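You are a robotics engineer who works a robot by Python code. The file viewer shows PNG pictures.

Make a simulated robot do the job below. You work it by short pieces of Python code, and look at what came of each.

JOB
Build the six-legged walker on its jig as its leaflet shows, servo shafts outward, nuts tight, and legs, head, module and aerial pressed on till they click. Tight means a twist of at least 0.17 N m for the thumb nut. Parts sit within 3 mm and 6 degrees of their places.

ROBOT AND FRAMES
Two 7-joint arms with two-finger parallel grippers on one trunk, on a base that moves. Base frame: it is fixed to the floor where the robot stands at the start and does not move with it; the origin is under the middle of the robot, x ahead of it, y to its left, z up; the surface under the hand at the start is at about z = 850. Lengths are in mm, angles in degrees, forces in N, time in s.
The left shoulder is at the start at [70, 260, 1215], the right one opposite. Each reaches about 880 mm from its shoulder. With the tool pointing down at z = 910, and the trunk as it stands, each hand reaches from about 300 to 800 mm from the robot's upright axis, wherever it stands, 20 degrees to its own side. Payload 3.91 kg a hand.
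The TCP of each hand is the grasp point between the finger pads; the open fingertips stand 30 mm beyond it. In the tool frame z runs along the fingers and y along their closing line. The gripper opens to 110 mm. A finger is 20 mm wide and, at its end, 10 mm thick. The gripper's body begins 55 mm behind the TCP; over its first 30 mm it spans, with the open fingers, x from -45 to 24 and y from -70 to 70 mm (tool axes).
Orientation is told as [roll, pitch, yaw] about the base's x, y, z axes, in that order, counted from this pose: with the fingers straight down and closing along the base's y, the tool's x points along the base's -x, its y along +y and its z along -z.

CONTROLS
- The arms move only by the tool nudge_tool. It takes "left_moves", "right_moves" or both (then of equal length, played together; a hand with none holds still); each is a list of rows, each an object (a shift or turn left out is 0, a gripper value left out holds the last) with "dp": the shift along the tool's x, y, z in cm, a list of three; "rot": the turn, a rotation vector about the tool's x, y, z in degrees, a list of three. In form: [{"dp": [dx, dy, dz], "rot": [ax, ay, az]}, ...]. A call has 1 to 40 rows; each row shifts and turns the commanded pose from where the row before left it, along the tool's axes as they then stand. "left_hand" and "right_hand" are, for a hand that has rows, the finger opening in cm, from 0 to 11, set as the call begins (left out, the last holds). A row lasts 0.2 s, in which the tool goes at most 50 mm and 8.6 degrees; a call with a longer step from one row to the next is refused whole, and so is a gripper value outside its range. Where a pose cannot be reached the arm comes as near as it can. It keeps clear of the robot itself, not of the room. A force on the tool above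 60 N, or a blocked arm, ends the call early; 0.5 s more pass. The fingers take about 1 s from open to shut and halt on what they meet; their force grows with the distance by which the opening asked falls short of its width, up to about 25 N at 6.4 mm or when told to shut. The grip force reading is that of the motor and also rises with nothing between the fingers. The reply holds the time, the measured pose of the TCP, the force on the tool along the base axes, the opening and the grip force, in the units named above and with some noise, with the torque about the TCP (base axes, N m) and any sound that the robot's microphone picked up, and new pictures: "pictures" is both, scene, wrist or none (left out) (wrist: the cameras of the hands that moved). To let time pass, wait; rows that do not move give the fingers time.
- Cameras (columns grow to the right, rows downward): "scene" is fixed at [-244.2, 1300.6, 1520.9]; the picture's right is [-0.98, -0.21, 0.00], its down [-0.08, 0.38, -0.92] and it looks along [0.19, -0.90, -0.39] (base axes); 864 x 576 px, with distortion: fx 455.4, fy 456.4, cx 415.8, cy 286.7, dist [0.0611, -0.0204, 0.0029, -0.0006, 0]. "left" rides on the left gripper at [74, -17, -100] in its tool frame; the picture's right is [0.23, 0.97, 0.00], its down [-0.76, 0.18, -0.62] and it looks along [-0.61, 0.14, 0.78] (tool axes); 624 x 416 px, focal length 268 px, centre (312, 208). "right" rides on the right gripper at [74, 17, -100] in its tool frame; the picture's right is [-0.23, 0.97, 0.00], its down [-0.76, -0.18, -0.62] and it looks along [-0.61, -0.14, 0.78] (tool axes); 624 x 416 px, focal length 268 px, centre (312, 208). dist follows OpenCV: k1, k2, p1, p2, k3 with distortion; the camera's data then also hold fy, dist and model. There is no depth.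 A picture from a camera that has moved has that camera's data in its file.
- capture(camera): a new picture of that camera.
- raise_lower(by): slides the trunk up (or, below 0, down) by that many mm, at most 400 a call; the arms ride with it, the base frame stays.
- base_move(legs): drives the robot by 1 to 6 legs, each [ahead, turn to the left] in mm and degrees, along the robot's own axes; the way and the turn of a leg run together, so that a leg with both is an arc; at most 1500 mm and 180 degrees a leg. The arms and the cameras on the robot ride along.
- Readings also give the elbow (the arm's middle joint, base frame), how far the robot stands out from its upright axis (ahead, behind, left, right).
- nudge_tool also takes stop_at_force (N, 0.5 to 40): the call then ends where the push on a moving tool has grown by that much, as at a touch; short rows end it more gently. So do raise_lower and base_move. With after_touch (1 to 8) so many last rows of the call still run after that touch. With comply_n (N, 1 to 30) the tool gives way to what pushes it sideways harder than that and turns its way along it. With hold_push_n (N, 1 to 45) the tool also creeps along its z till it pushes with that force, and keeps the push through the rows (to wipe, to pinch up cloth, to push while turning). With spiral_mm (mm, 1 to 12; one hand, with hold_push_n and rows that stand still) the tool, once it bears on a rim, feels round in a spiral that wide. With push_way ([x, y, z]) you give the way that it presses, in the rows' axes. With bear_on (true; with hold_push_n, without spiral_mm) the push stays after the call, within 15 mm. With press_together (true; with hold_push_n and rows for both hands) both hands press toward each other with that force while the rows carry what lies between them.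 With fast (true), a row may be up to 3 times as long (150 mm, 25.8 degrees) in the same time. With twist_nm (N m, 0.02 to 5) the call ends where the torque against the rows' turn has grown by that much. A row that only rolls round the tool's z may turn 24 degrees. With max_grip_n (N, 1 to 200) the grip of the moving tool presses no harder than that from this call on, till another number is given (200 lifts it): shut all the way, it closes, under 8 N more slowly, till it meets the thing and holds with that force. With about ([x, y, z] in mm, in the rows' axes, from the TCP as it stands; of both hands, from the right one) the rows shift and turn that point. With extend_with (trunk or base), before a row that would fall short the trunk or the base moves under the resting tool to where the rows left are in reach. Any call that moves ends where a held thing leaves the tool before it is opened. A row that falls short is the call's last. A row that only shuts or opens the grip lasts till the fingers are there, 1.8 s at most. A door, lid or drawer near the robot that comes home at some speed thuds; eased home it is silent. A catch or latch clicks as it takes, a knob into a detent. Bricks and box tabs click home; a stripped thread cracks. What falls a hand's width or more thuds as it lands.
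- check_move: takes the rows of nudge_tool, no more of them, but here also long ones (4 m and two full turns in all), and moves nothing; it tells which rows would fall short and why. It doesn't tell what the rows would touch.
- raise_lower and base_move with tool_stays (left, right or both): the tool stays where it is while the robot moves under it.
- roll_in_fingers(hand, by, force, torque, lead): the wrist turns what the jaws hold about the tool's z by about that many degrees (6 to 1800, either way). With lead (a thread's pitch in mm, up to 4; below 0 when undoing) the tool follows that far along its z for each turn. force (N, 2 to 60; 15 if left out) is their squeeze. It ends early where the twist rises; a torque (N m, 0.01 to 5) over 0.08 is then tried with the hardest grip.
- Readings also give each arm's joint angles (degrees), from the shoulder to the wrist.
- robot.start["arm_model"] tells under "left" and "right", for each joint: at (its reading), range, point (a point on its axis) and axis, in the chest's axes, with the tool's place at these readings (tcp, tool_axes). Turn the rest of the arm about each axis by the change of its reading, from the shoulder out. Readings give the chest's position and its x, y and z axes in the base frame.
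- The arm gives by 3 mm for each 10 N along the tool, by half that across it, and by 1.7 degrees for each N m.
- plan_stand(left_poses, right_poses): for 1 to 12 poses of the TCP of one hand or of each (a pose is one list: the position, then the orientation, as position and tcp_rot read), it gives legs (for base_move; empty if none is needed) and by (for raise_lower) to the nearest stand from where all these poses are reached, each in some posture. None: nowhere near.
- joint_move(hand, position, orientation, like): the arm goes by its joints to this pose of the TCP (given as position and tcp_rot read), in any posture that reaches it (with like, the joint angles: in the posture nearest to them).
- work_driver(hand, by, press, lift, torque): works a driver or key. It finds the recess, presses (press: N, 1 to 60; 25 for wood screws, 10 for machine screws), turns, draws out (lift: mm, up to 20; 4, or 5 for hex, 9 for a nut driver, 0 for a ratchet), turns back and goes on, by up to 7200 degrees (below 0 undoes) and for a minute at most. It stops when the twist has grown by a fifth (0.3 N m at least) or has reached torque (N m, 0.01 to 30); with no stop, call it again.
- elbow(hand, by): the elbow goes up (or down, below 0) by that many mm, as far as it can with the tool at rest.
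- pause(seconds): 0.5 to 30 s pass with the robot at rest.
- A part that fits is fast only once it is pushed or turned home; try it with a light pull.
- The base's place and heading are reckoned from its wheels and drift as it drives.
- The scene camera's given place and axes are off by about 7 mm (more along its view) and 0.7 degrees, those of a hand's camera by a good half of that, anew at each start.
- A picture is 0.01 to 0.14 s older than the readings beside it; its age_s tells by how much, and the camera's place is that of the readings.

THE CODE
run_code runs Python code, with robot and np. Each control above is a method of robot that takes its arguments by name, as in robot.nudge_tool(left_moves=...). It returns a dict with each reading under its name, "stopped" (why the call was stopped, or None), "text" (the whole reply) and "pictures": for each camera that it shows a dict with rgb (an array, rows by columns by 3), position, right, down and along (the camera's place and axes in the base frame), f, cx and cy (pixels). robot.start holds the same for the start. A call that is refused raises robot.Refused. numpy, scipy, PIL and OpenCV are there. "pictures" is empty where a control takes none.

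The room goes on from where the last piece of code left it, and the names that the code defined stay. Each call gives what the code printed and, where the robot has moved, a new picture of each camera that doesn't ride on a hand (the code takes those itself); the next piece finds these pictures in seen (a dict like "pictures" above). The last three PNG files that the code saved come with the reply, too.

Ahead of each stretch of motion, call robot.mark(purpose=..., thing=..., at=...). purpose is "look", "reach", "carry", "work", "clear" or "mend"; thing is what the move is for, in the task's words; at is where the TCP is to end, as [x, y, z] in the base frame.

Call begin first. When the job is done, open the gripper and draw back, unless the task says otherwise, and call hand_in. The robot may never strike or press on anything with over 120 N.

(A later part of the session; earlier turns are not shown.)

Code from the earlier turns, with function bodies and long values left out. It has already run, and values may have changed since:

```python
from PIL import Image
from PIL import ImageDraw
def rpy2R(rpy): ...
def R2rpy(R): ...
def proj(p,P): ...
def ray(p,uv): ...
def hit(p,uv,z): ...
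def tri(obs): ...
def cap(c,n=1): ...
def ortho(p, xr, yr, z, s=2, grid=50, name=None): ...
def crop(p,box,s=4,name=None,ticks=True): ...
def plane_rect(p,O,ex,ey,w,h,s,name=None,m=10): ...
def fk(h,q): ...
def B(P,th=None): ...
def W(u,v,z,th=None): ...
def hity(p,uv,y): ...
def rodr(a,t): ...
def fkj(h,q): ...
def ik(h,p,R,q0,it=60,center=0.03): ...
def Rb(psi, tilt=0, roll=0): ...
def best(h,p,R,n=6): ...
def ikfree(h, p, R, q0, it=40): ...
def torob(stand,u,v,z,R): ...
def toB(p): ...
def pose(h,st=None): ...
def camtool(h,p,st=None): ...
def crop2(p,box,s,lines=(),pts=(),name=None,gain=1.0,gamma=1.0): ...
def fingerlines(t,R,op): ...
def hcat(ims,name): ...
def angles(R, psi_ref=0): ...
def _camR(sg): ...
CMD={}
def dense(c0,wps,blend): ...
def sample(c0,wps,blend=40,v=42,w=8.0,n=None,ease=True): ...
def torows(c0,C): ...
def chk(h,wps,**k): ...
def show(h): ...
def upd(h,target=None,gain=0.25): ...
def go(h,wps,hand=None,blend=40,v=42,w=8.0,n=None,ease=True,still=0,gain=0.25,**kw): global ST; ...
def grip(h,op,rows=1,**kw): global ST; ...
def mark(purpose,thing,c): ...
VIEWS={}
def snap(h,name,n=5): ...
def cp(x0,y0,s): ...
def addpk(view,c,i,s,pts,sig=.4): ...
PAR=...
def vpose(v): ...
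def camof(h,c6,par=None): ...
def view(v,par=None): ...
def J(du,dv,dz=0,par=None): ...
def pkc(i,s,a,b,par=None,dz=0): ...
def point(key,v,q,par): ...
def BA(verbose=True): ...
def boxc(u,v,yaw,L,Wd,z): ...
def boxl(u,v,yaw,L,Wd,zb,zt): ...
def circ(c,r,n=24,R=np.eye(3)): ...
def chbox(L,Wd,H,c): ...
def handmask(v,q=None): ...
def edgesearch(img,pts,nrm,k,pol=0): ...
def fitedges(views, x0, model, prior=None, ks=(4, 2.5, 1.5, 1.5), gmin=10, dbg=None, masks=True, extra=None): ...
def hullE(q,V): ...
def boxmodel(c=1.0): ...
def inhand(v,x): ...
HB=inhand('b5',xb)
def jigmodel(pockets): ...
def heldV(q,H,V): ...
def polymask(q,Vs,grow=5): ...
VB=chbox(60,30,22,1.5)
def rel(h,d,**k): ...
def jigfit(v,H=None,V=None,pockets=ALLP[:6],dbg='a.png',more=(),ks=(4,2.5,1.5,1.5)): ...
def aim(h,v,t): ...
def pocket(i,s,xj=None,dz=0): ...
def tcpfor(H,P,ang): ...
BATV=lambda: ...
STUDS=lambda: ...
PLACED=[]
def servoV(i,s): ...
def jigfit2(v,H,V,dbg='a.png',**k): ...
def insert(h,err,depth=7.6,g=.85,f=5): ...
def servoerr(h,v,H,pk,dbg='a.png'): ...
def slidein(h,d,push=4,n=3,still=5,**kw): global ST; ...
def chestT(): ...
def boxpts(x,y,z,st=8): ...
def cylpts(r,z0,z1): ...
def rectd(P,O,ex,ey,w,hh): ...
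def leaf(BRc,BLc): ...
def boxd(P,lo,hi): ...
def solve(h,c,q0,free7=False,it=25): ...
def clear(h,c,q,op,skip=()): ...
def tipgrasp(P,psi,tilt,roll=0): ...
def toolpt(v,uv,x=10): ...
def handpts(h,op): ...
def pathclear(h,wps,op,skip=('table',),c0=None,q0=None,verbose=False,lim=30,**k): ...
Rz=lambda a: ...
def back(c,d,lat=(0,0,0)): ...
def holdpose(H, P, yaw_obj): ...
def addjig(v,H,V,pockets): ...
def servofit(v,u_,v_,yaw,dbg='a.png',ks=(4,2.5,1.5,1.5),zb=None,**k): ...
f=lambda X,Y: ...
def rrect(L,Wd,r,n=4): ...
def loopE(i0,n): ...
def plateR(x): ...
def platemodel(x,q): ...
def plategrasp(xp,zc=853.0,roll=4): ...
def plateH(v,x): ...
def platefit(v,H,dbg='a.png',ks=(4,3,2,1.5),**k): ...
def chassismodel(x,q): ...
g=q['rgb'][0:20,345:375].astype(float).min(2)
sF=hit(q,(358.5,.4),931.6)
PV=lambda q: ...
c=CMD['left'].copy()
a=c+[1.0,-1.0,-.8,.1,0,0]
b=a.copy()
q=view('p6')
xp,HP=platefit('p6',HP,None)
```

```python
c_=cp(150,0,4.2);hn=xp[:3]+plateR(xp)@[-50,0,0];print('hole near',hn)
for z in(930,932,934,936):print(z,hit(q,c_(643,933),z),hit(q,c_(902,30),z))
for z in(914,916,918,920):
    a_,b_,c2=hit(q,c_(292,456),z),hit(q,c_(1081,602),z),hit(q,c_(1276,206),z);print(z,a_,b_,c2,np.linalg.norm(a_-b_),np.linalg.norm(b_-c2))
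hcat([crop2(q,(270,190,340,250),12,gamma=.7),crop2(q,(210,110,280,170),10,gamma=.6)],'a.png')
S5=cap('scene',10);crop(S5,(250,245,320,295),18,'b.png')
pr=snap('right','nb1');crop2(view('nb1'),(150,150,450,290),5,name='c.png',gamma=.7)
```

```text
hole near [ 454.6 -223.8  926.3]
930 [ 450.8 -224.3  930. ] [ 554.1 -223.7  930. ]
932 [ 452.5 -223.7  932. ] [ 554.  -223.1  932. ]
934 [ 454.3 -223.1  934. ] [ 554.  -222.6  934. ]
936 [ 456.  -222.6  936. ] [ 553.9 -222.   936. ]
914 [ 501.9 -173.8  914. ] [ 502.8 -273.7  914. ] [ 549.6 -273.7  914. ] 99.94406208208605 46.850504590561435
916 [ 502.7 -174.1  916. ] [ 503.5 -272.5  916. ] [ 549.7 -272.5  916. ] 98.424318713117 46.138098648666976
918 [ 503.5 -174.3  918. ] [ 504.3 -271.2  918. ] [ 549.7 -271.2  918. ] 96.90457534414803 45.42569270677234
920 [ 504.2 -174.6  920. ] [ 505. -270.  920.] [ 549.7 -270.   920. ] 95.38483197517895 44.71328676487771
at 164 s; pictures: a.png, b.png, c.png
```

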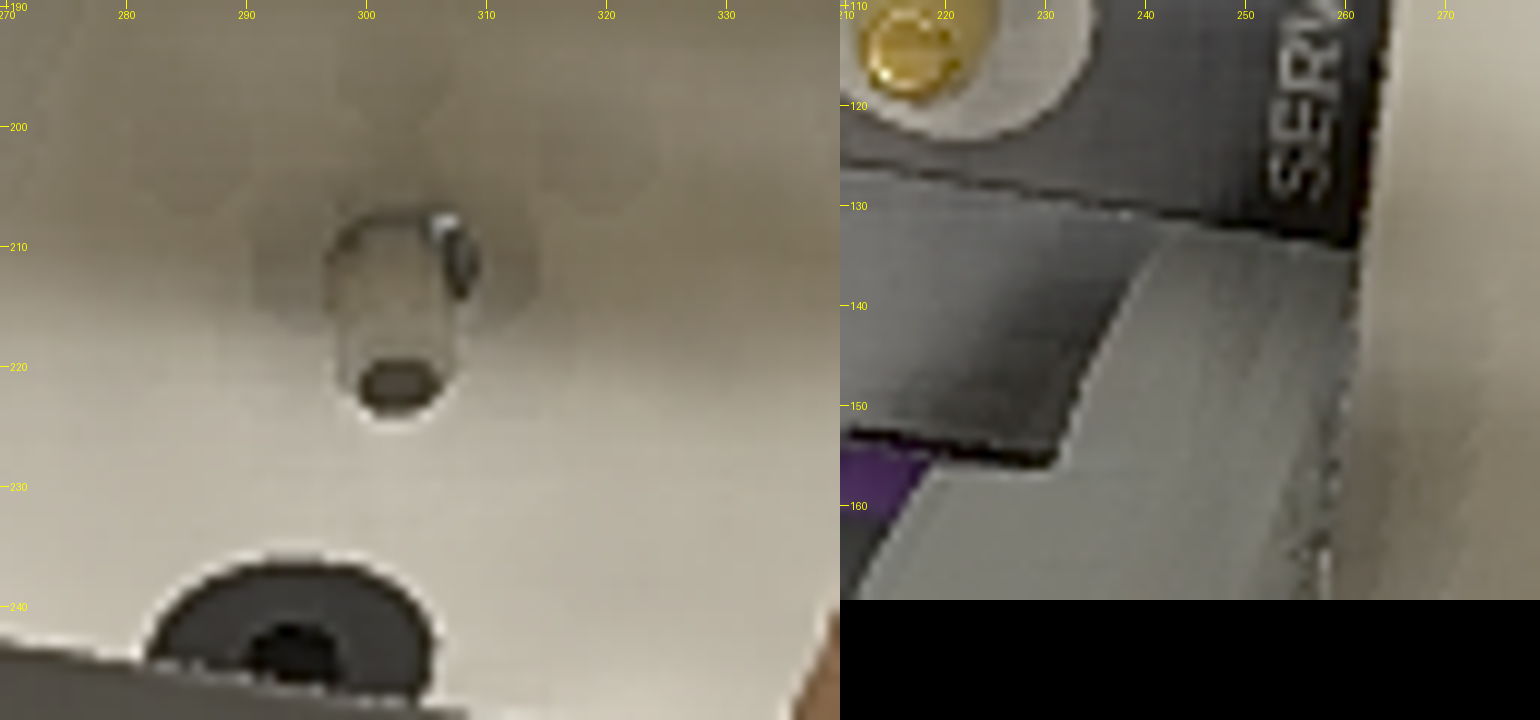

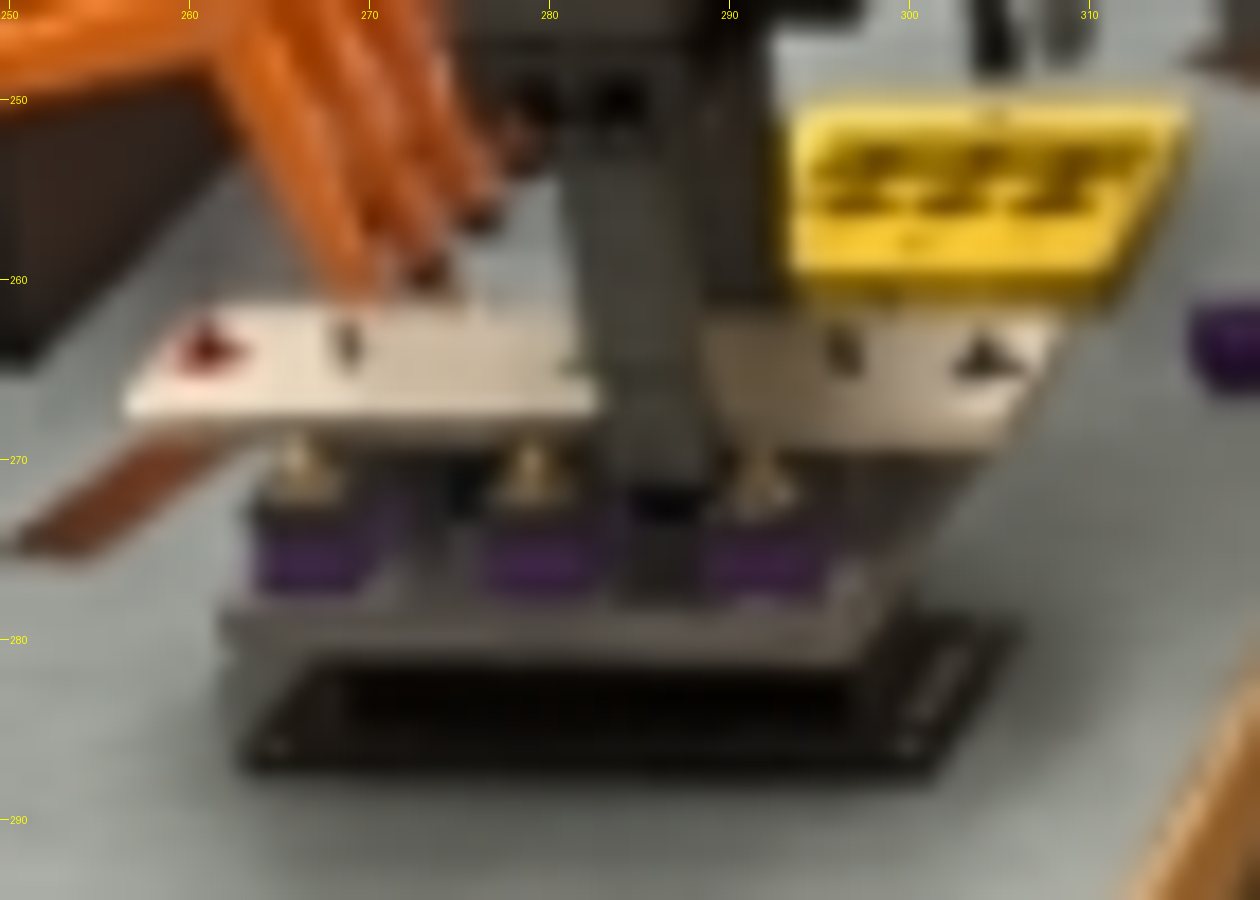

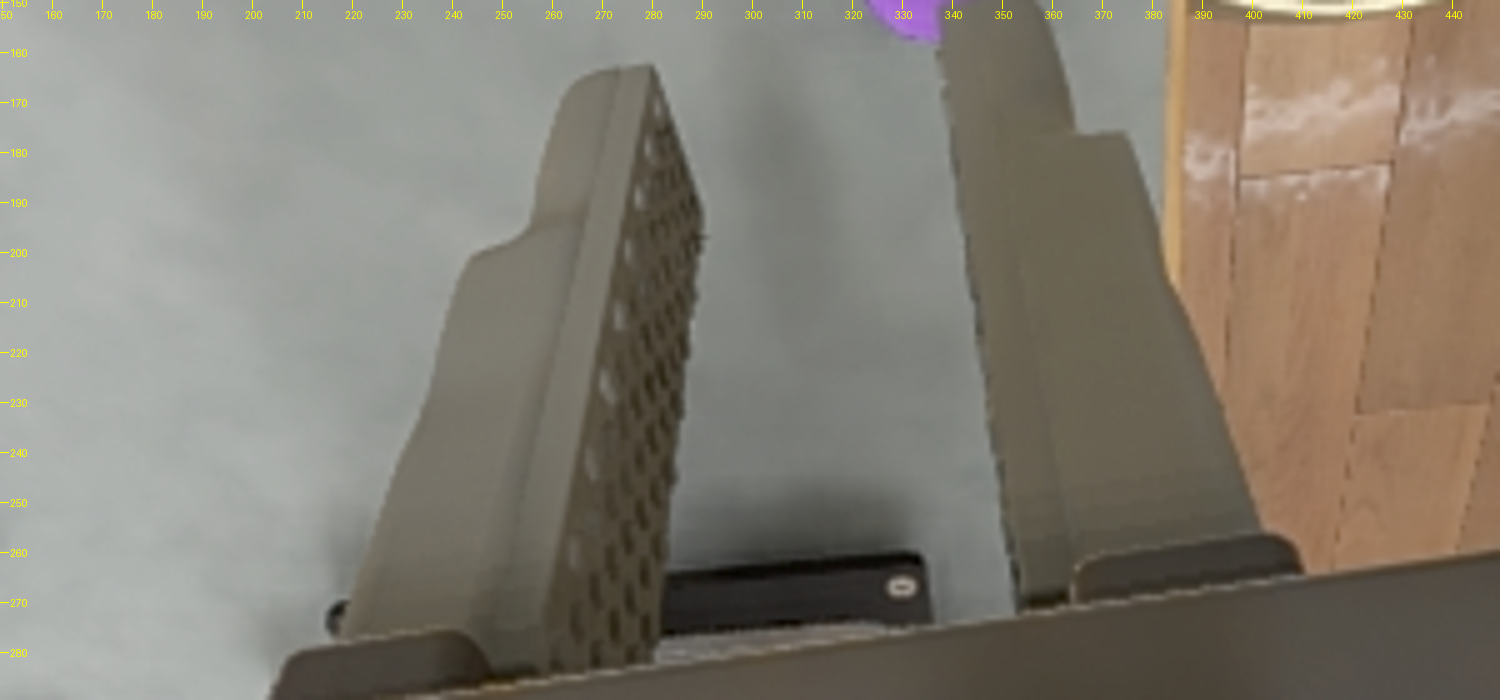

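```python
import inspect
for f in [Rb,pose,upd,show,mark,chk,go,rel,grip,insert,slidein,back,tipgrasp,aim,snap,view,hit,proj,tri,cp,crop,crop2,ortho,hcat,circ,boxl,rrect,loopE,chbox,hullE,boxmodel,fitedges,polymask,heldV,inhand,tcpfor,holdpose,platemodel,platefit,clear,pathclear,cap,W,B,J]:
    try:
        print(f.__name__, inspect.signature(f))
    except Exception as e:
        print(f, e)
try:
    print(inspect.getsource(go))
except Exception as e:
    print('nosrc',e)
print(CMD)
show('left'); show('right')
```

```text
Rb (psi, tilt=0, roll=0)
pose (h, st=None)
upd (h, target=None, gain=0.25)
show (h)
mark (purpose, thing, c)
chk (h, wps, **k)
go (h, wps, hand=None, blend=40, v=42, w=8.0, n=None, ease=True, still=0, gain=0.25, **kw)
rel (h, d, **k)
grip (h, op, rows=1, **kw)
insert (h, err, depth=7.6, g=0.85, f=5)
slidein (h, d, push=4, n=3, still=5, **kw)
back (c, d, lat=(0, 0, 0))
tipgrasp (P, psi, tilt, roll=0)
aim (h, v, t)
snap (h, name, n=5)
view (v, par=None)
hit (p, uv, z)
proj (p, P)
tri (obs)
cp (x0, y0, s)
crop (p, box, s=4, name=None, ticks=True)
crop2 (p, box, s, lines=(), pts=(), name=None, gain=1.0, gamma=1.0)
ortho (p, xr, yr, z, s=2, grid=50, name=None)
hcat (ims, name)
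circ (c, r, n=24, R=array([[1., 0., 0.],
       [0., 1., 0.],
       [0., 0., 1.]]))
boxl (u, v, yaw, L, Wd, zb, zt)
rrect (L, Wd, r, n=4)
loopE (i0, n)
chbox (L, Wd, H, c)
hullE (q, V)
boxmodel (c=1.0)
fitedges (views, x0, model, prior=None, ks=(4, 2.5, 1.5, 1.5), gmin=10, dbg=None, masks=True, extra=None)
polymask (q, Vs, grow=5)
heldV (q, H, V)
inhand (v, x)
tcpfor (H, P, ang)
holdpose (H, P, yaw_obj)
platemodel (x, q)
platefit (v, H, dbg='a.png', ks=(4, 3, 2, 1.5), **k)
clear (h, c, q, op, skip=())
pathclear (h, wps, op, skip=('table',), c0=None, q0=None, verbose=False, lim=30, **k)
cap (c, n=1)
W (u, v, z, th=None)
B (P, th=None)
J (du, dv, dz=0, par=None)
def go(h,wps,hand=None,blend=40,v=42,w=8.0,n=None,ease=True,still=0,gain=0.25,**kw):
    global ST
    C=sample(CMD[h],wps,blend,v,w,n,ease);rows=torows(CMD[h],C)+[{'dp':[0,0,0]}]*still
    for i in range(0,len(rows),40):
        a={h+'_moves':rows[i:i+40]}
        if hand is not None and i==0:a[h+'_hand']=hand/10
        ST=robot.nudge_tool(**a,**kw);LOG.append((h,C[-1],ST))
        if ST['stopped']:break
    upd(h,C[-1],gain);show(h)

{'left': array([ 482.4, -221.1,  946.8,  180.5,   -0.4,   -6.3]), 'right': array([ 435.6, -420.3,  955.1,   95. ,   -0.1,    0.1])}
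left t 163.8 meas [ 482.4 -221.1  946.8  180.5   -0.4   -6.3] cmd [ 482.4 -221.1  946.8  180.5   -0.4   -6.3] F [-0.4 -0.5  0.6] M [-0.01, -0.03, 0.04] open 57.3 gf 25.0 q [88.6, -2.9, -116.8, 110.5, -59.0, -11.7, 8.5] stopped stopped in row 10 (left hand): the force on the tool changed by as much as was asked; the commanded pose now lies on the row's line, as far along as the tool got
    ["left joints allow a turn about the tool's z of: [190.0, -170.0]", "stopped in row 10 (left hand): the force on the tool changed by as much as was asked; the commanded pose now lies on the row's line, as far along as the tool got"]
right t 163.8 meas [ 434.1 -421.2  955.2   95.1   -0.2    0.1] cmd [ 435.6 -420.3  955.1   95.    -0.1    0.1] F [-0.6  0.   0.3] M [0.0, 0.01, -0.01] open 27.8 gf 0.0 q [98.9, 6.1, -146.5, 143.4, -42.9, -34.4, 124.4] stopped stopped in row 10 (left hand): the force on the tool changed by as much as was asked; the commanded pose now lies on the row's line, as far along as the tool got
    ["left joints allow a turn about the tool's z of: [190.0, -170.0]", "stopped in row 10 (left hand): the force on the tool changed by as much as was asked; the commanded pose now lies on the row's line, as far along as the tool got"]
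at 164 s; pictures: none, as the robot has not moved
```

```python
p=snap('left','pl9');q=view('pl9')
Image.fromarray(p['rgb']).resize((1248,832),Image.BICUBIC).save('a.png')
s=toB(cap('scene',5))
uv=proj(s,J(0,0,20));print(uv)
crop(s,(int(uv[0])-60,int(uv[1])-50,int(uv[0])+60,int(uv[1])+40),8,'b.png')
p=snap('right','nb2');Image.fromarray(p['rgb']).resize((1248,832),Image.BICUBIC).save('c.png')
print(list(VIEWS.keys()))
```

```text
[289.1 273.3]
['L1', 'R1', 'b1', 'b2', 'b3', 'b3x', 'b4', 'b5', 'b6', 'b7', 'b8', 'b9', 'b10', 'b11', 's1a', 's1b', 's1c', 's1d', 's1e', 's2a', 's2b', 's2c', 's2d', 's2e', 's2f', 's2g', 'leaf', 'r2', 's4a', 's4b', 's4c', 's4d', 's4e', 's4f', 's3a', 's3b', 's3c', 's3d', 's3e', 'r3', 's5a', 's5b', 's5c', 's5d', 's5e', 's5f', 's6a', 's6a2', 's6b', 's6c', 's6d', 's6e', 's6f', 'nb0', 'p0', 'p1', 'p2', 'p3', 'p4', 'p5', 'p6', 'nb1', 'pl9', 'nb2']
at 164 s; pictures: a.png, b.png, c.png
```

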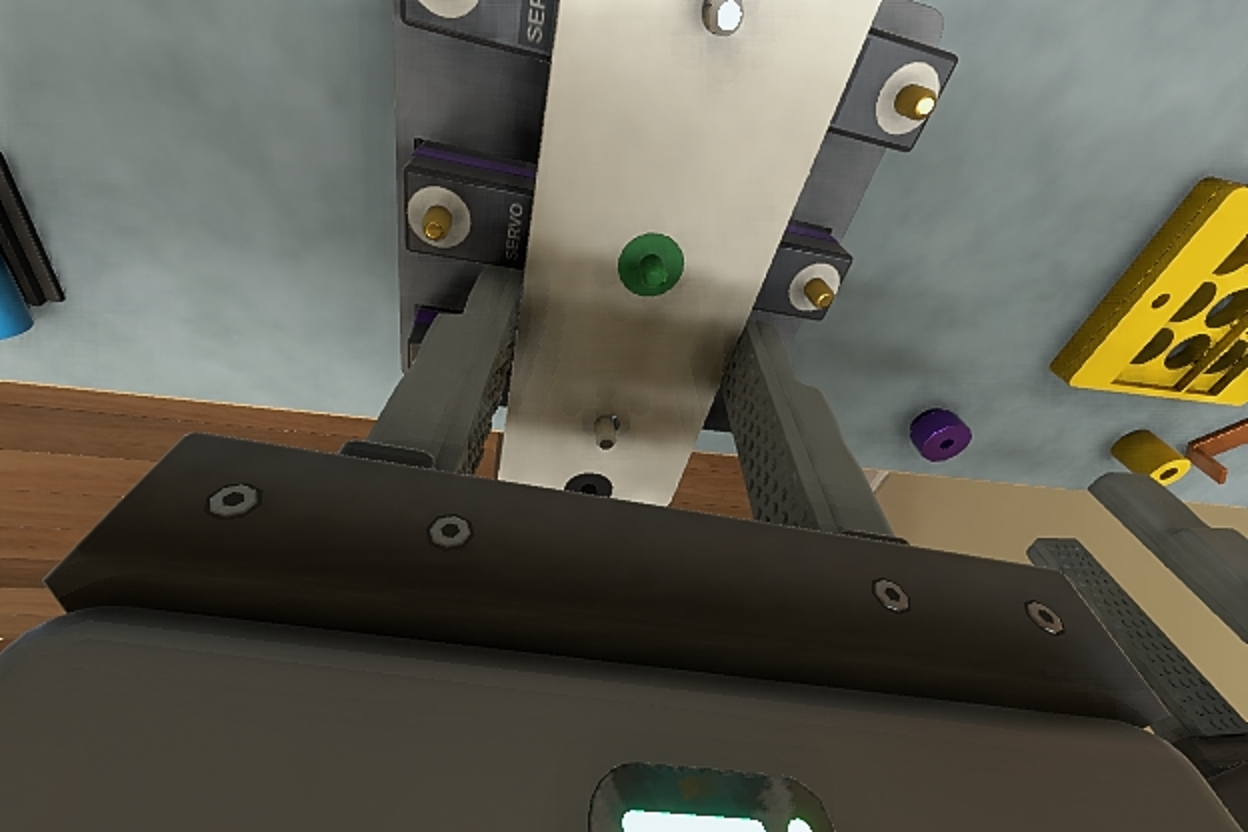

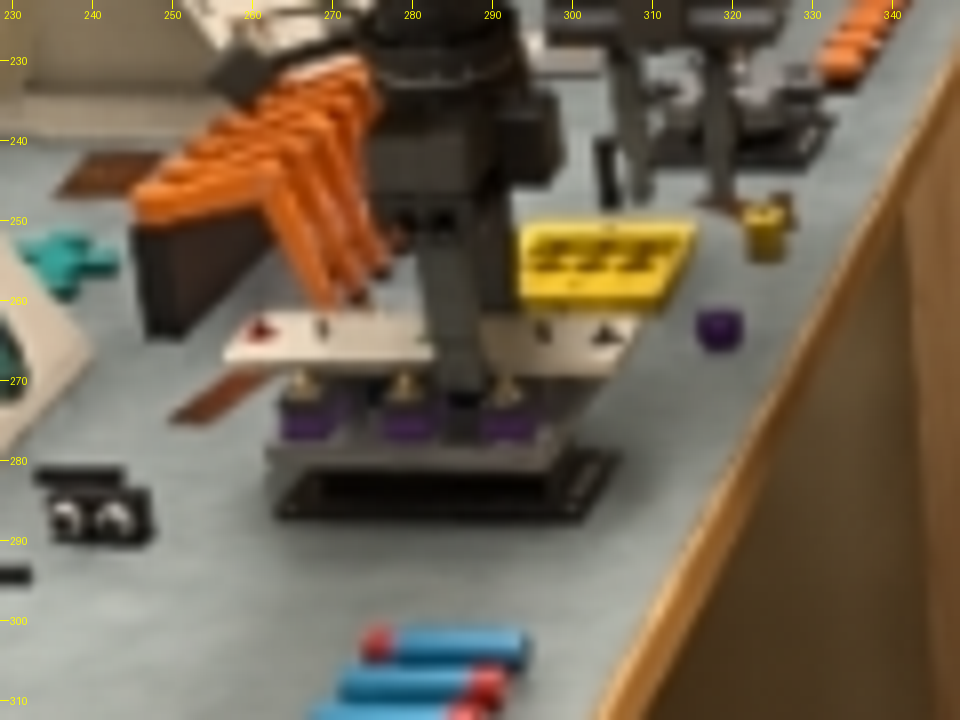

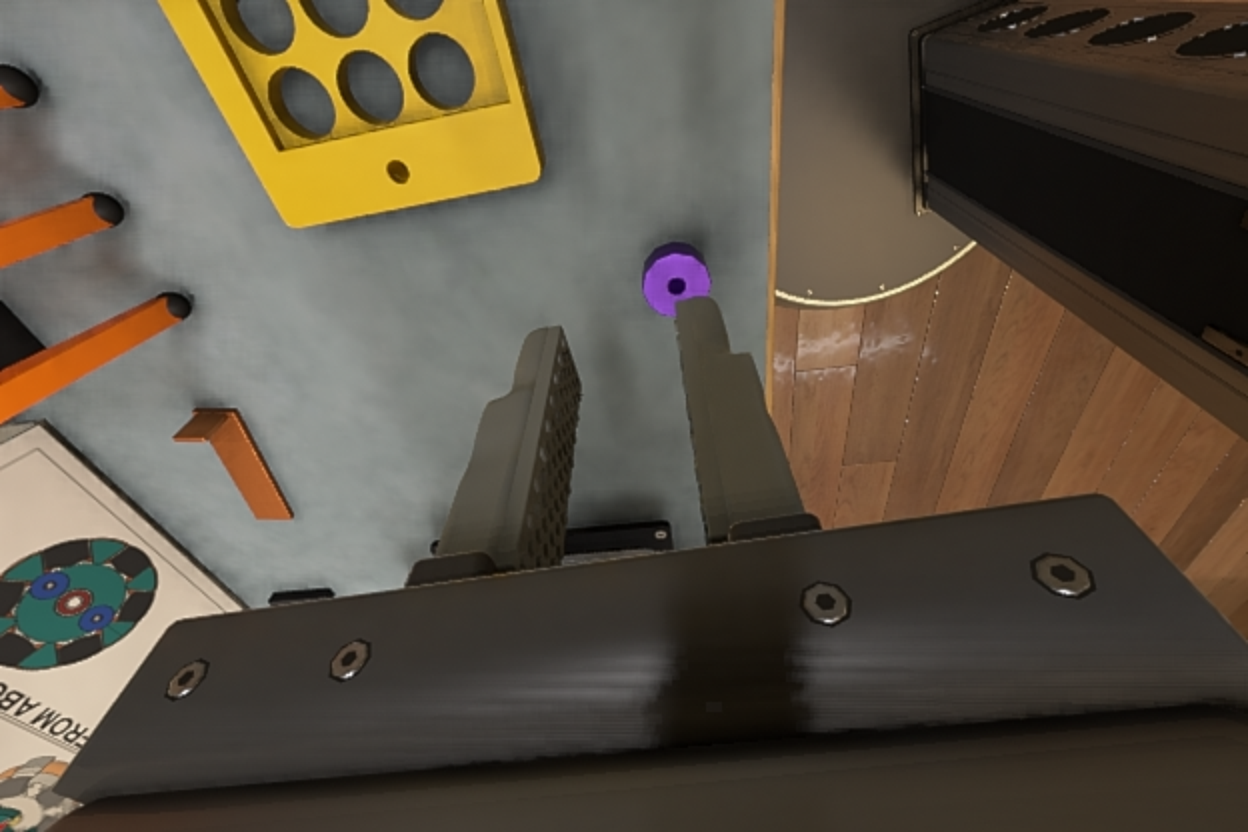

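```python
mark('carry','top plate',CMD['left']+[-.5,.4,-4,0,0,0])
slidein('left',[-0.7,0.4],push=5,n=2,still=4)
p=snap('left','pl10')
x,_=platefit('pl10',HP)
s=toB(cap('scene',5))
uv=proj(s,J(0,0,20))
crop(s,(int(uv[0])-60,int(uv[1])-50,int(uv[0])+60,int(uv[1])+40),8,'b.png')
```

```text
left t 165.2 meas [ 482.4 -221.1  946.8  180.5   -0.4   -6.3] cmd [ 482.4 -221.1  946.8  180.5   -0.4   -6.3] F [-0.1  0.3  5.3] M [-0.0, 0.03, -0.01] open 57.3 gf 24.6 q [88.6, -2.8, -116.8, 110.4, -59.0, -11.8, 8.4] stopped None
    ["left joints allow a turn about the tool's z of: [190.0, -170.0]"]
fit [504.56, -223.63, 925.96, 0.19, 0.36, 0.65, 176.0, 58.06, 8.1, 4.14, 8.11, 78.0] n 324 med 0.07
plate in hand [21.89, 0.22, 20.76] [6.93, -0.79, 0.22]
at 165 s; pictures: scene, a.png, b.png
```

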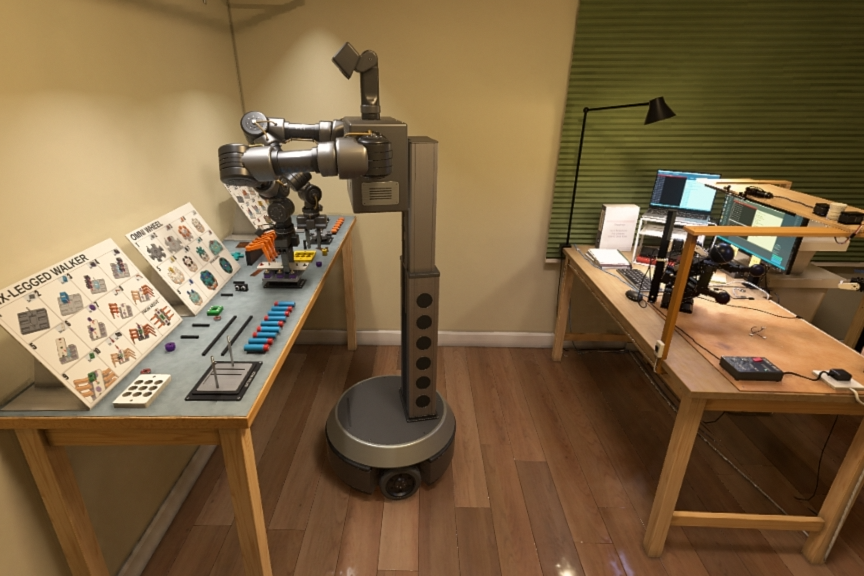

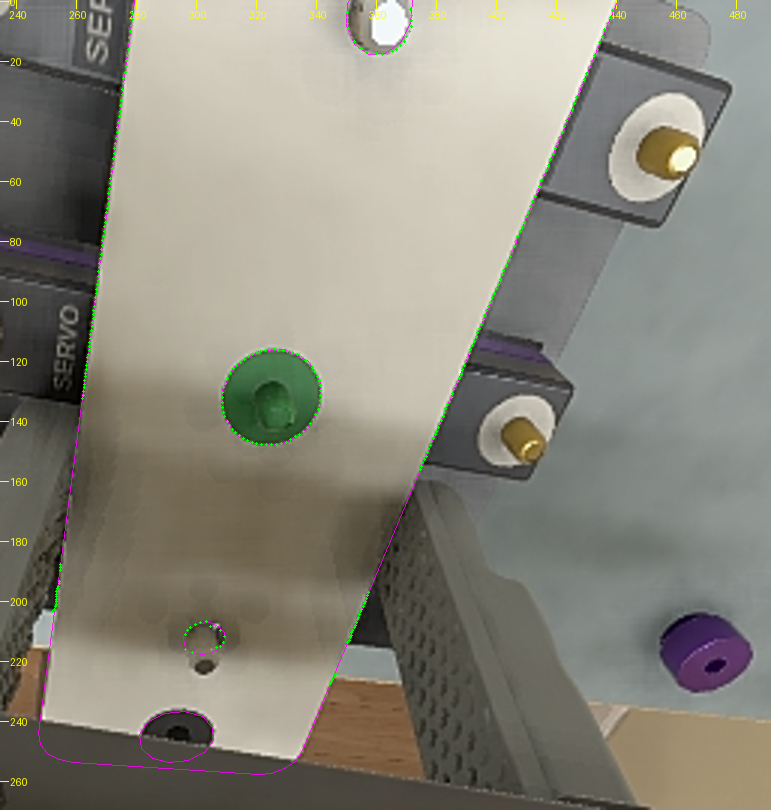

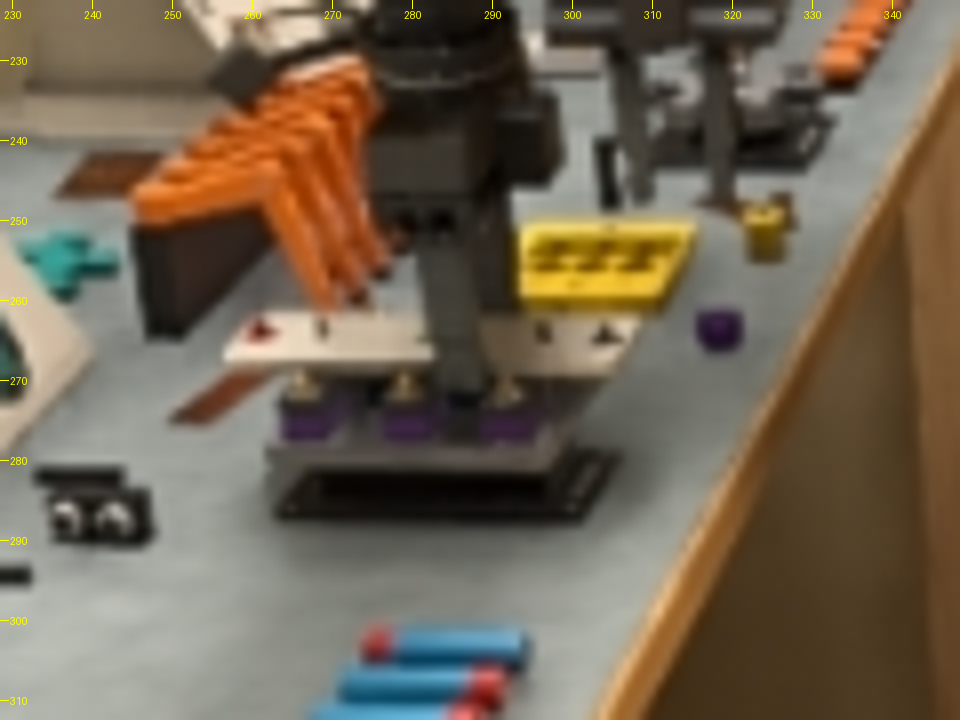

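```python
print(PLACED); print({k:v for k,v in PAR.items() if not k.startswith('v_')})
ims=[]
for v in ['s6e','s6f','s5e','s3d','s4e','p3']:
    im=Image.fromarray(VIEWS[v]['rgb']);d=ImageDraw.Draw(im);d.text((4,4),v+str(view(v)['c6'].round(0)),fill=(255,255,0));ims.append(im)
o=Image.new('RGB',(1248,1248))
for i,im in enumerate(ims):o.paste(im,((i%2)*624,(i//2)*416))
o.save('a.png')
Image.fromarray(VIEWS['leaf']['rgb']).resize((1872,1248),Image.BICUBIC).save('b.png')
```

```text
[(-1, 1), (0, 1), (1, 1), (-1, -1), (1, -1), (0, -1)]
{'camleft': array([-3.6, -0.7, -1.2,  0.1,  0.1,  0. ]), 'camright': array([-1.5, -0.7,  5.5,  0. ,  0. , -0.2]), 'fg': array([29. ,  9.8,  1. ]), 'jig': array([ 502.3, -222.6,  897.1,    0.3]), 'pk': array([17.6, 10.6, 40. , 45. , 30.6, 15.6]), 'p_screwF': array([ 540.5, -222.4,  897.1]), 'p_studF': array([ 552.6, -222.4,  931.5]), 'p_s1': array([506. , -23.9, 876.2]), 'p_s2': array([642.8, -84.3, 876.2]), 'p_blabel': array([579. , -32.1, 872.8]), 'p_h1': array([ 804. , -517.2,  857.7]), 'p_h2': array([ 814.7, -471.5,  859.7]), 'p_s3': array([ 813.1, -402.7,  876.2]), 'p_s4': array([ 897.7, -435.8,  876.1]), 'p_s5': array([ 901.9, -668.9,  876.2]), 'p_aertop': array([ 910. , -485.4,  900. ]), 'p_c2a': array([ 847.4, -697.3,  852.5]), 'p_c2b': array([ 839.1, -621.2,  851.8]), 'p_c1a': array([ 783.2, -685.8,  851.5]), 'p_c1b': array([ 771.3, -610.1,  850.7]), 'p_ofoot': array([ 911.3, -366. ,  856. ])}
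at 165 s; pictures: a.png, b.png
```

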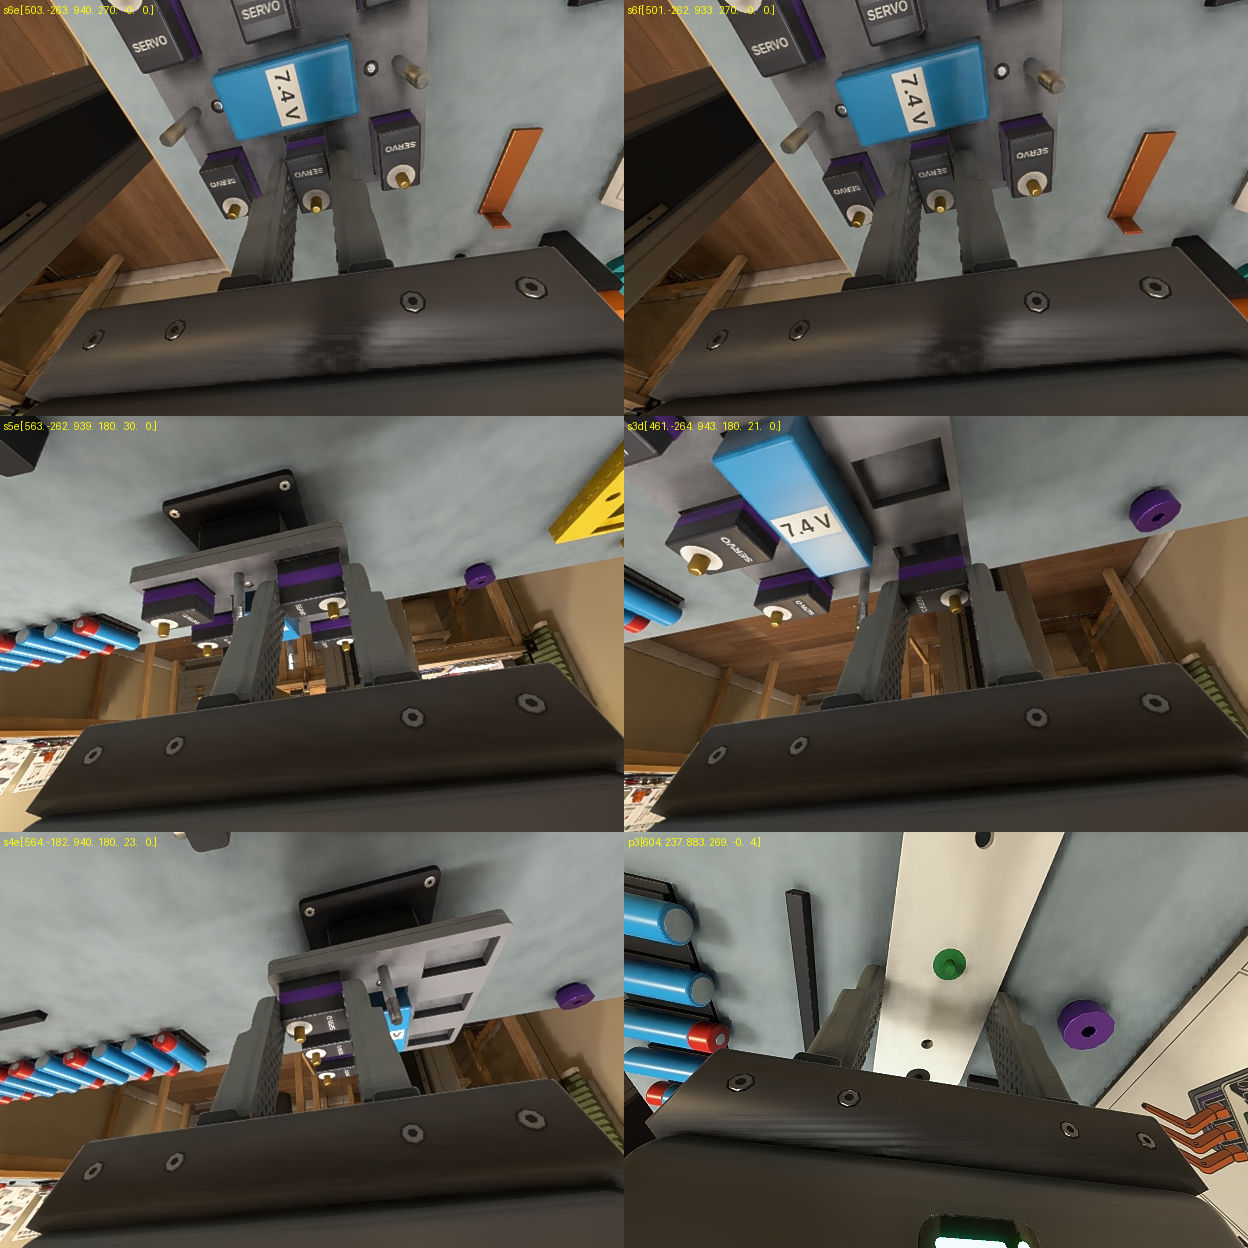

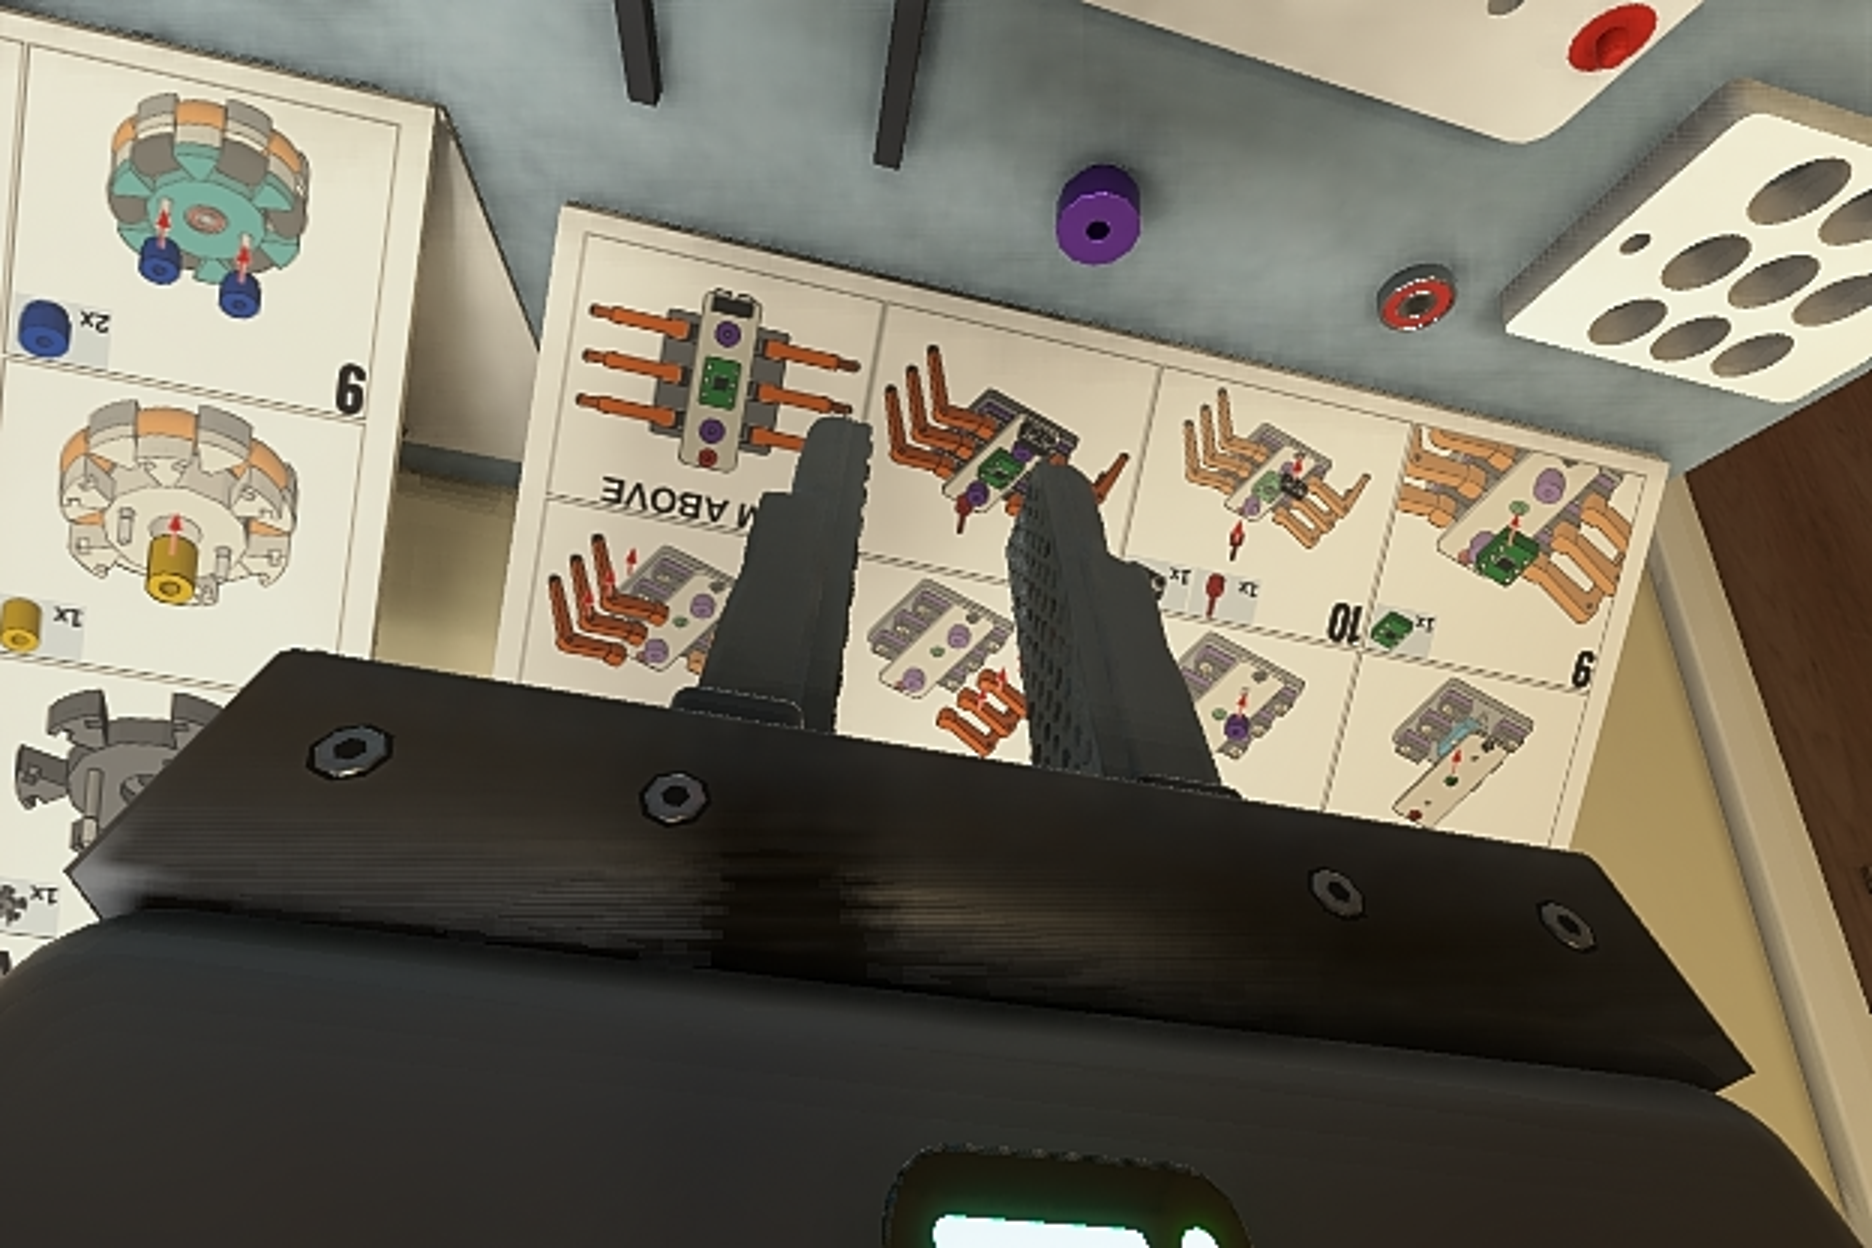

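```python
def discmodel(cs,z0):
    def m(x,q):
        parts=[np.array(circ(J(45*i,s*x[4],0)*[1,1,0]+[x[0],x[1],z0+x[2]],x[3],16))[:-1] for i,s in cs]
        V=np.vstack(parts)
        if q is None:return V,None
        uv=proj(q,V);E=[];i0=0
        for k,P in enumerate(parts):
            c=uv[i0:i0+len(P)].mean(0)
            for a,b in loopE(i0,len(P)):
                d=uv[b]-uv[a];n=np.array([d[1],-d[0]]);s=1 if n@((uv[a]+uv[b])/2-c)>0 else -1
                E.append((a,b,-s))
            i0+=len(P)
        return V,E
    return m
x=fitedges(['pl10'],[1,-1,0,7.3,48.5],discmodel([(0,1),(0,-1),(1,-1),(1,1)],916.5),[10,10,10,1,2],dbg='a.png')
for v,cs in [('s6f',[(-1,-1),(1,-1)]),('s3d',[(0,1),(-1,1)]),('p5',[(0,1),(0,-1),(1,-1),(1,1)]),('p4',[(0,1),(0,-1),(1,-1),(1,1)])]:
    print(v,view(v)['c6']);x=fitedges([v],[0,0,0,7.3,48.5],discmodel(cs,916.5),[10,10,10,.3,.3])
hcat([crop(view('s6f'),(190,20,380,160),4),crop(view('s3d'),(70,0,270,170),4)],'b.png')
```

```text
fit [1.76, -0.06, 2.92, 6.95, 48.0] n 177 med 0.2
s6f [ 501.4 -261.9  932.6  270.3   -0.3    0.1]
fit [-0.27, 0.74, 0.52, 7.09, 48.5] n 70 med 0.1
s3d [ 461.3 -263.8  943.5  180.3   21.     0. ]
fit [-2.0, 2.44, -1.29, 7.24, 48.5] n 86 med 0.12
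p5 [ 480.1 -219.3  962.6  180.5   -0.3   -6.3]
fit [1.44, 0.58, 3.44, 6.89, 47.83] n 149 med 0.14
p4 [596.  211.8 957.4 264.7  -0.   -6.2]
numpy/_core/fromnumeric.py:3860: RuntimeWarning: Mean of empty slice.
  return _methods._mean(a, axis=axis, dtype=dtype,
numpy/_core/_methods.py:144: RuntimeWarning: invalid value encountered in scalar divide
  ret = ret.dtype.type(ret / rcount)
fit [0.0, 0.0, 0.0, 7.3, 48.5] n 0 med nan
at 165 s; pictures: a.png, b.png
```

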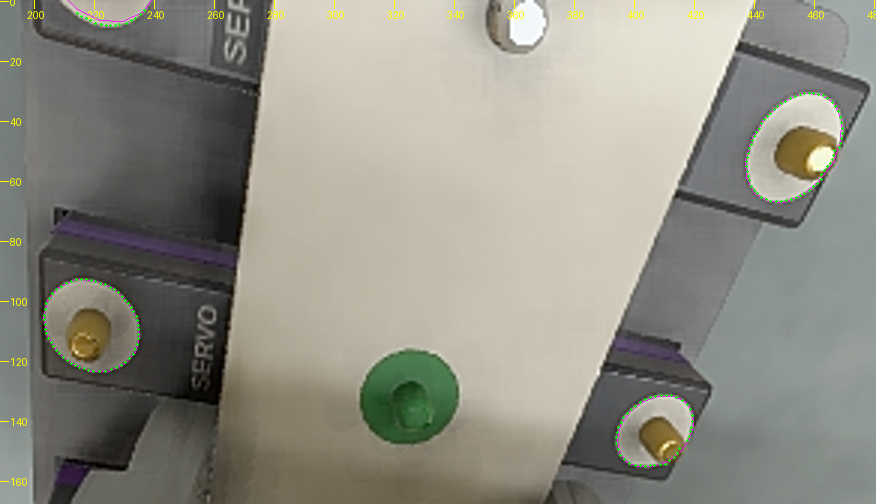

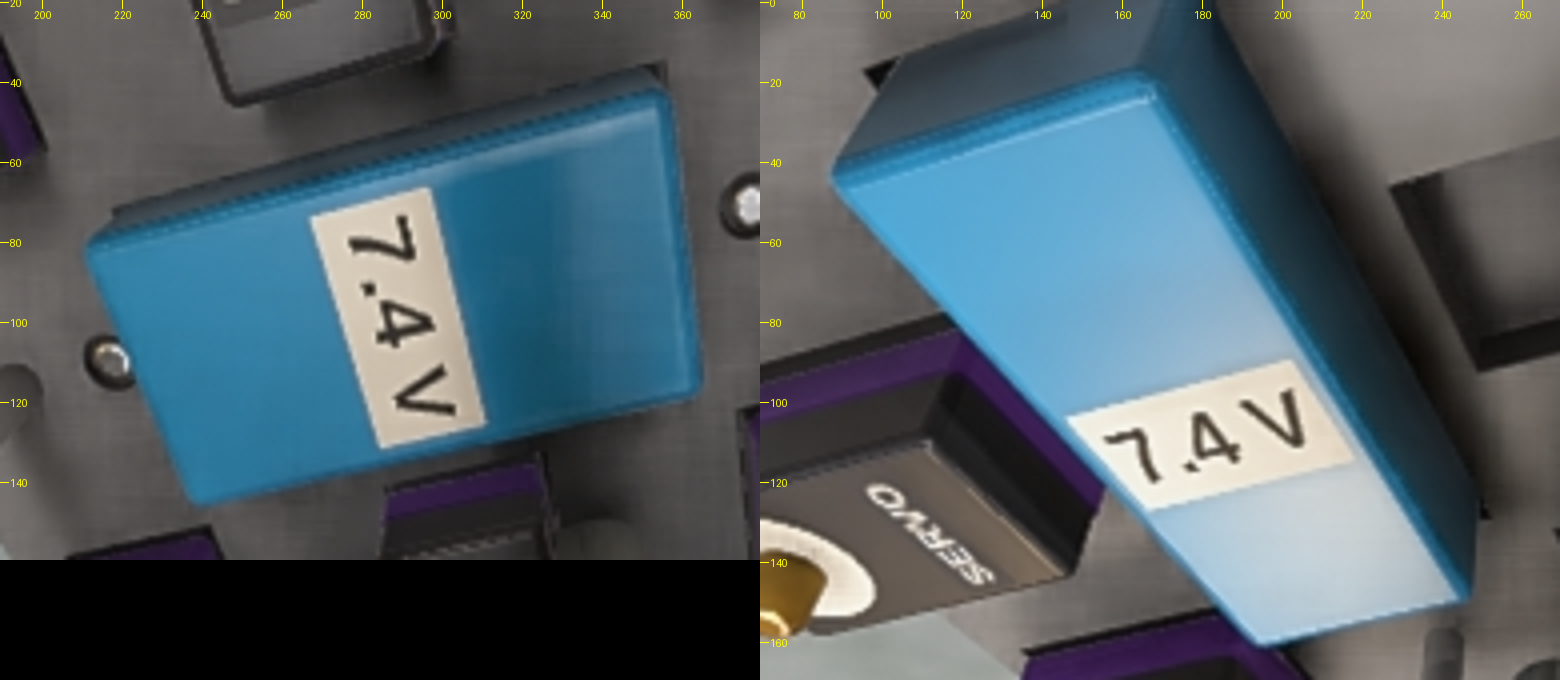

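```python
c1=cp(190,20,4);c2=cp(70-760/4,0,4)
for a,b in [((310,216),(1066,417)),((430,187),(1146,511)),((486,424),(1354,462)),((380,449),(1291,360)),((310,216),(1146,511)),((430,187),(1066,417)),((486,424),(1291,360)),((380,449),(1354,462))]:
    print(tri([(view('s6f'),c1(*a)),(view('s3d'),c2(*b))]))
def cylmodel(x,q,c=0.7,n=24):
    u,v,r,H,zb=x[:5]
    V=np.vstack([circ((u,v,zb),r-c,n)[:-1],circ((u,v,zb+c),r,n)[:-1],circ((u,v,zb+H-c),r,n)[:-1],circ((u,v,zb+H),r-c,n)[:-1]])
    return V,hullE(q,V)
for v in ['nb0','nb2','pl10','s3d']:print(v,view(v)['c6'])
xb=fitedges(['nb0','nb2','s3d','s5e'],[420,-408,12.5,16,850],cylmodel,[10,10,3,5,.5],dbg='a.png')
xa=fitedges(['leaf','p3','p2','p1'],[681,243,12.5,16,850],cylmodel,[10,10,3,5,.5],dbg='b.png')
ims=[]
for v in ['leaf','p0','p1','p2','p3','p4','p5','p6']:
    print(v,view(v)['c6'])
    im=Image.fromarray(VIEWS[v]['rgb']);d=ImageDraw.Draw(im);d.text((4,4),v,fill=(255,255,0));ims.append(im)
o=Image.new('RGB',(1872,1248))
for i,im in enumerate(ims):o.paste(im,((i%3)*624,(i//3)*416))
o.save('c.png')
```

```text
(array([ 499.3, -207.5,  908.3]), [array([10.3, -9.2]), array([11.9, 10.2])])
(array([ 503.6, -211.2,  917.8]), [array([-8.5, 10.8]), array([-12.6,  -7.6])])
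(array([ 504. , -234.2,  918.3]), [array([-7. ,  8.9]), array([-11. ,  -8.4])])
(array([ 499.1, -232.4,  908. ]), [array([ 8.8, -7.9]), array([10.3, 11. ])])
(array([ 495. , -209.1,  912.3]), [array([ 0.1, -0.1]), array([0.1, 0. ])])
(array([ 507.1, -209.3,  912.1]), [array([ 0., -0.]), array([0., 0.])])
(array([ 507.2, -233.3,  912.2]), [array([ 0., -0.]), array([0.1, 0.1])])
(array([ 495.2, -233.3,  912.7]), [array([ 0.1, -0.2]), array([0.2, 0.2])])
nb0 [ 434.3 -420.2  955.    95.    -0.1    0.2]
nb2 [ 434.1 -420.4  954.9   95.1   -0.1    0.1]
pl10 [ 482.5 -221.3  946.4  180.5   -0.4   -6.3]
s3d [ 461.3 -263.8  943.5  180.3   21.     0. ]
fit [418.06, -408.28, 11.14, 16.59, 852.22] n 201 med 0.44
fit [680.58, 243.08, 11.95, 17.54, 851.32] n 325 med 0.35
leaf [ 631.6  201.5 1018.9  360.1   27.     0.3]
p0 [ 597.   284.  1000.   270.     0.1    0.1]
p1 [605.  236.9 914.5 268.9   0.3   3.9]
p2 [603.8 236.8 883.  268.9  -0.2   3.9]
p3 [603.8 236.6 882.9 268.9  -0.2   3.9]
p4 [596.  211.8 957.4 264.7  -0.   -6.2]
p5 [ 480.1 -219.3  962.6  180.5   -0.3   -6.3]
p6 [ 482.5 -221.3  946.4  180.5   -0.4   -6.3]
at 165 s; pictures: c.png
```

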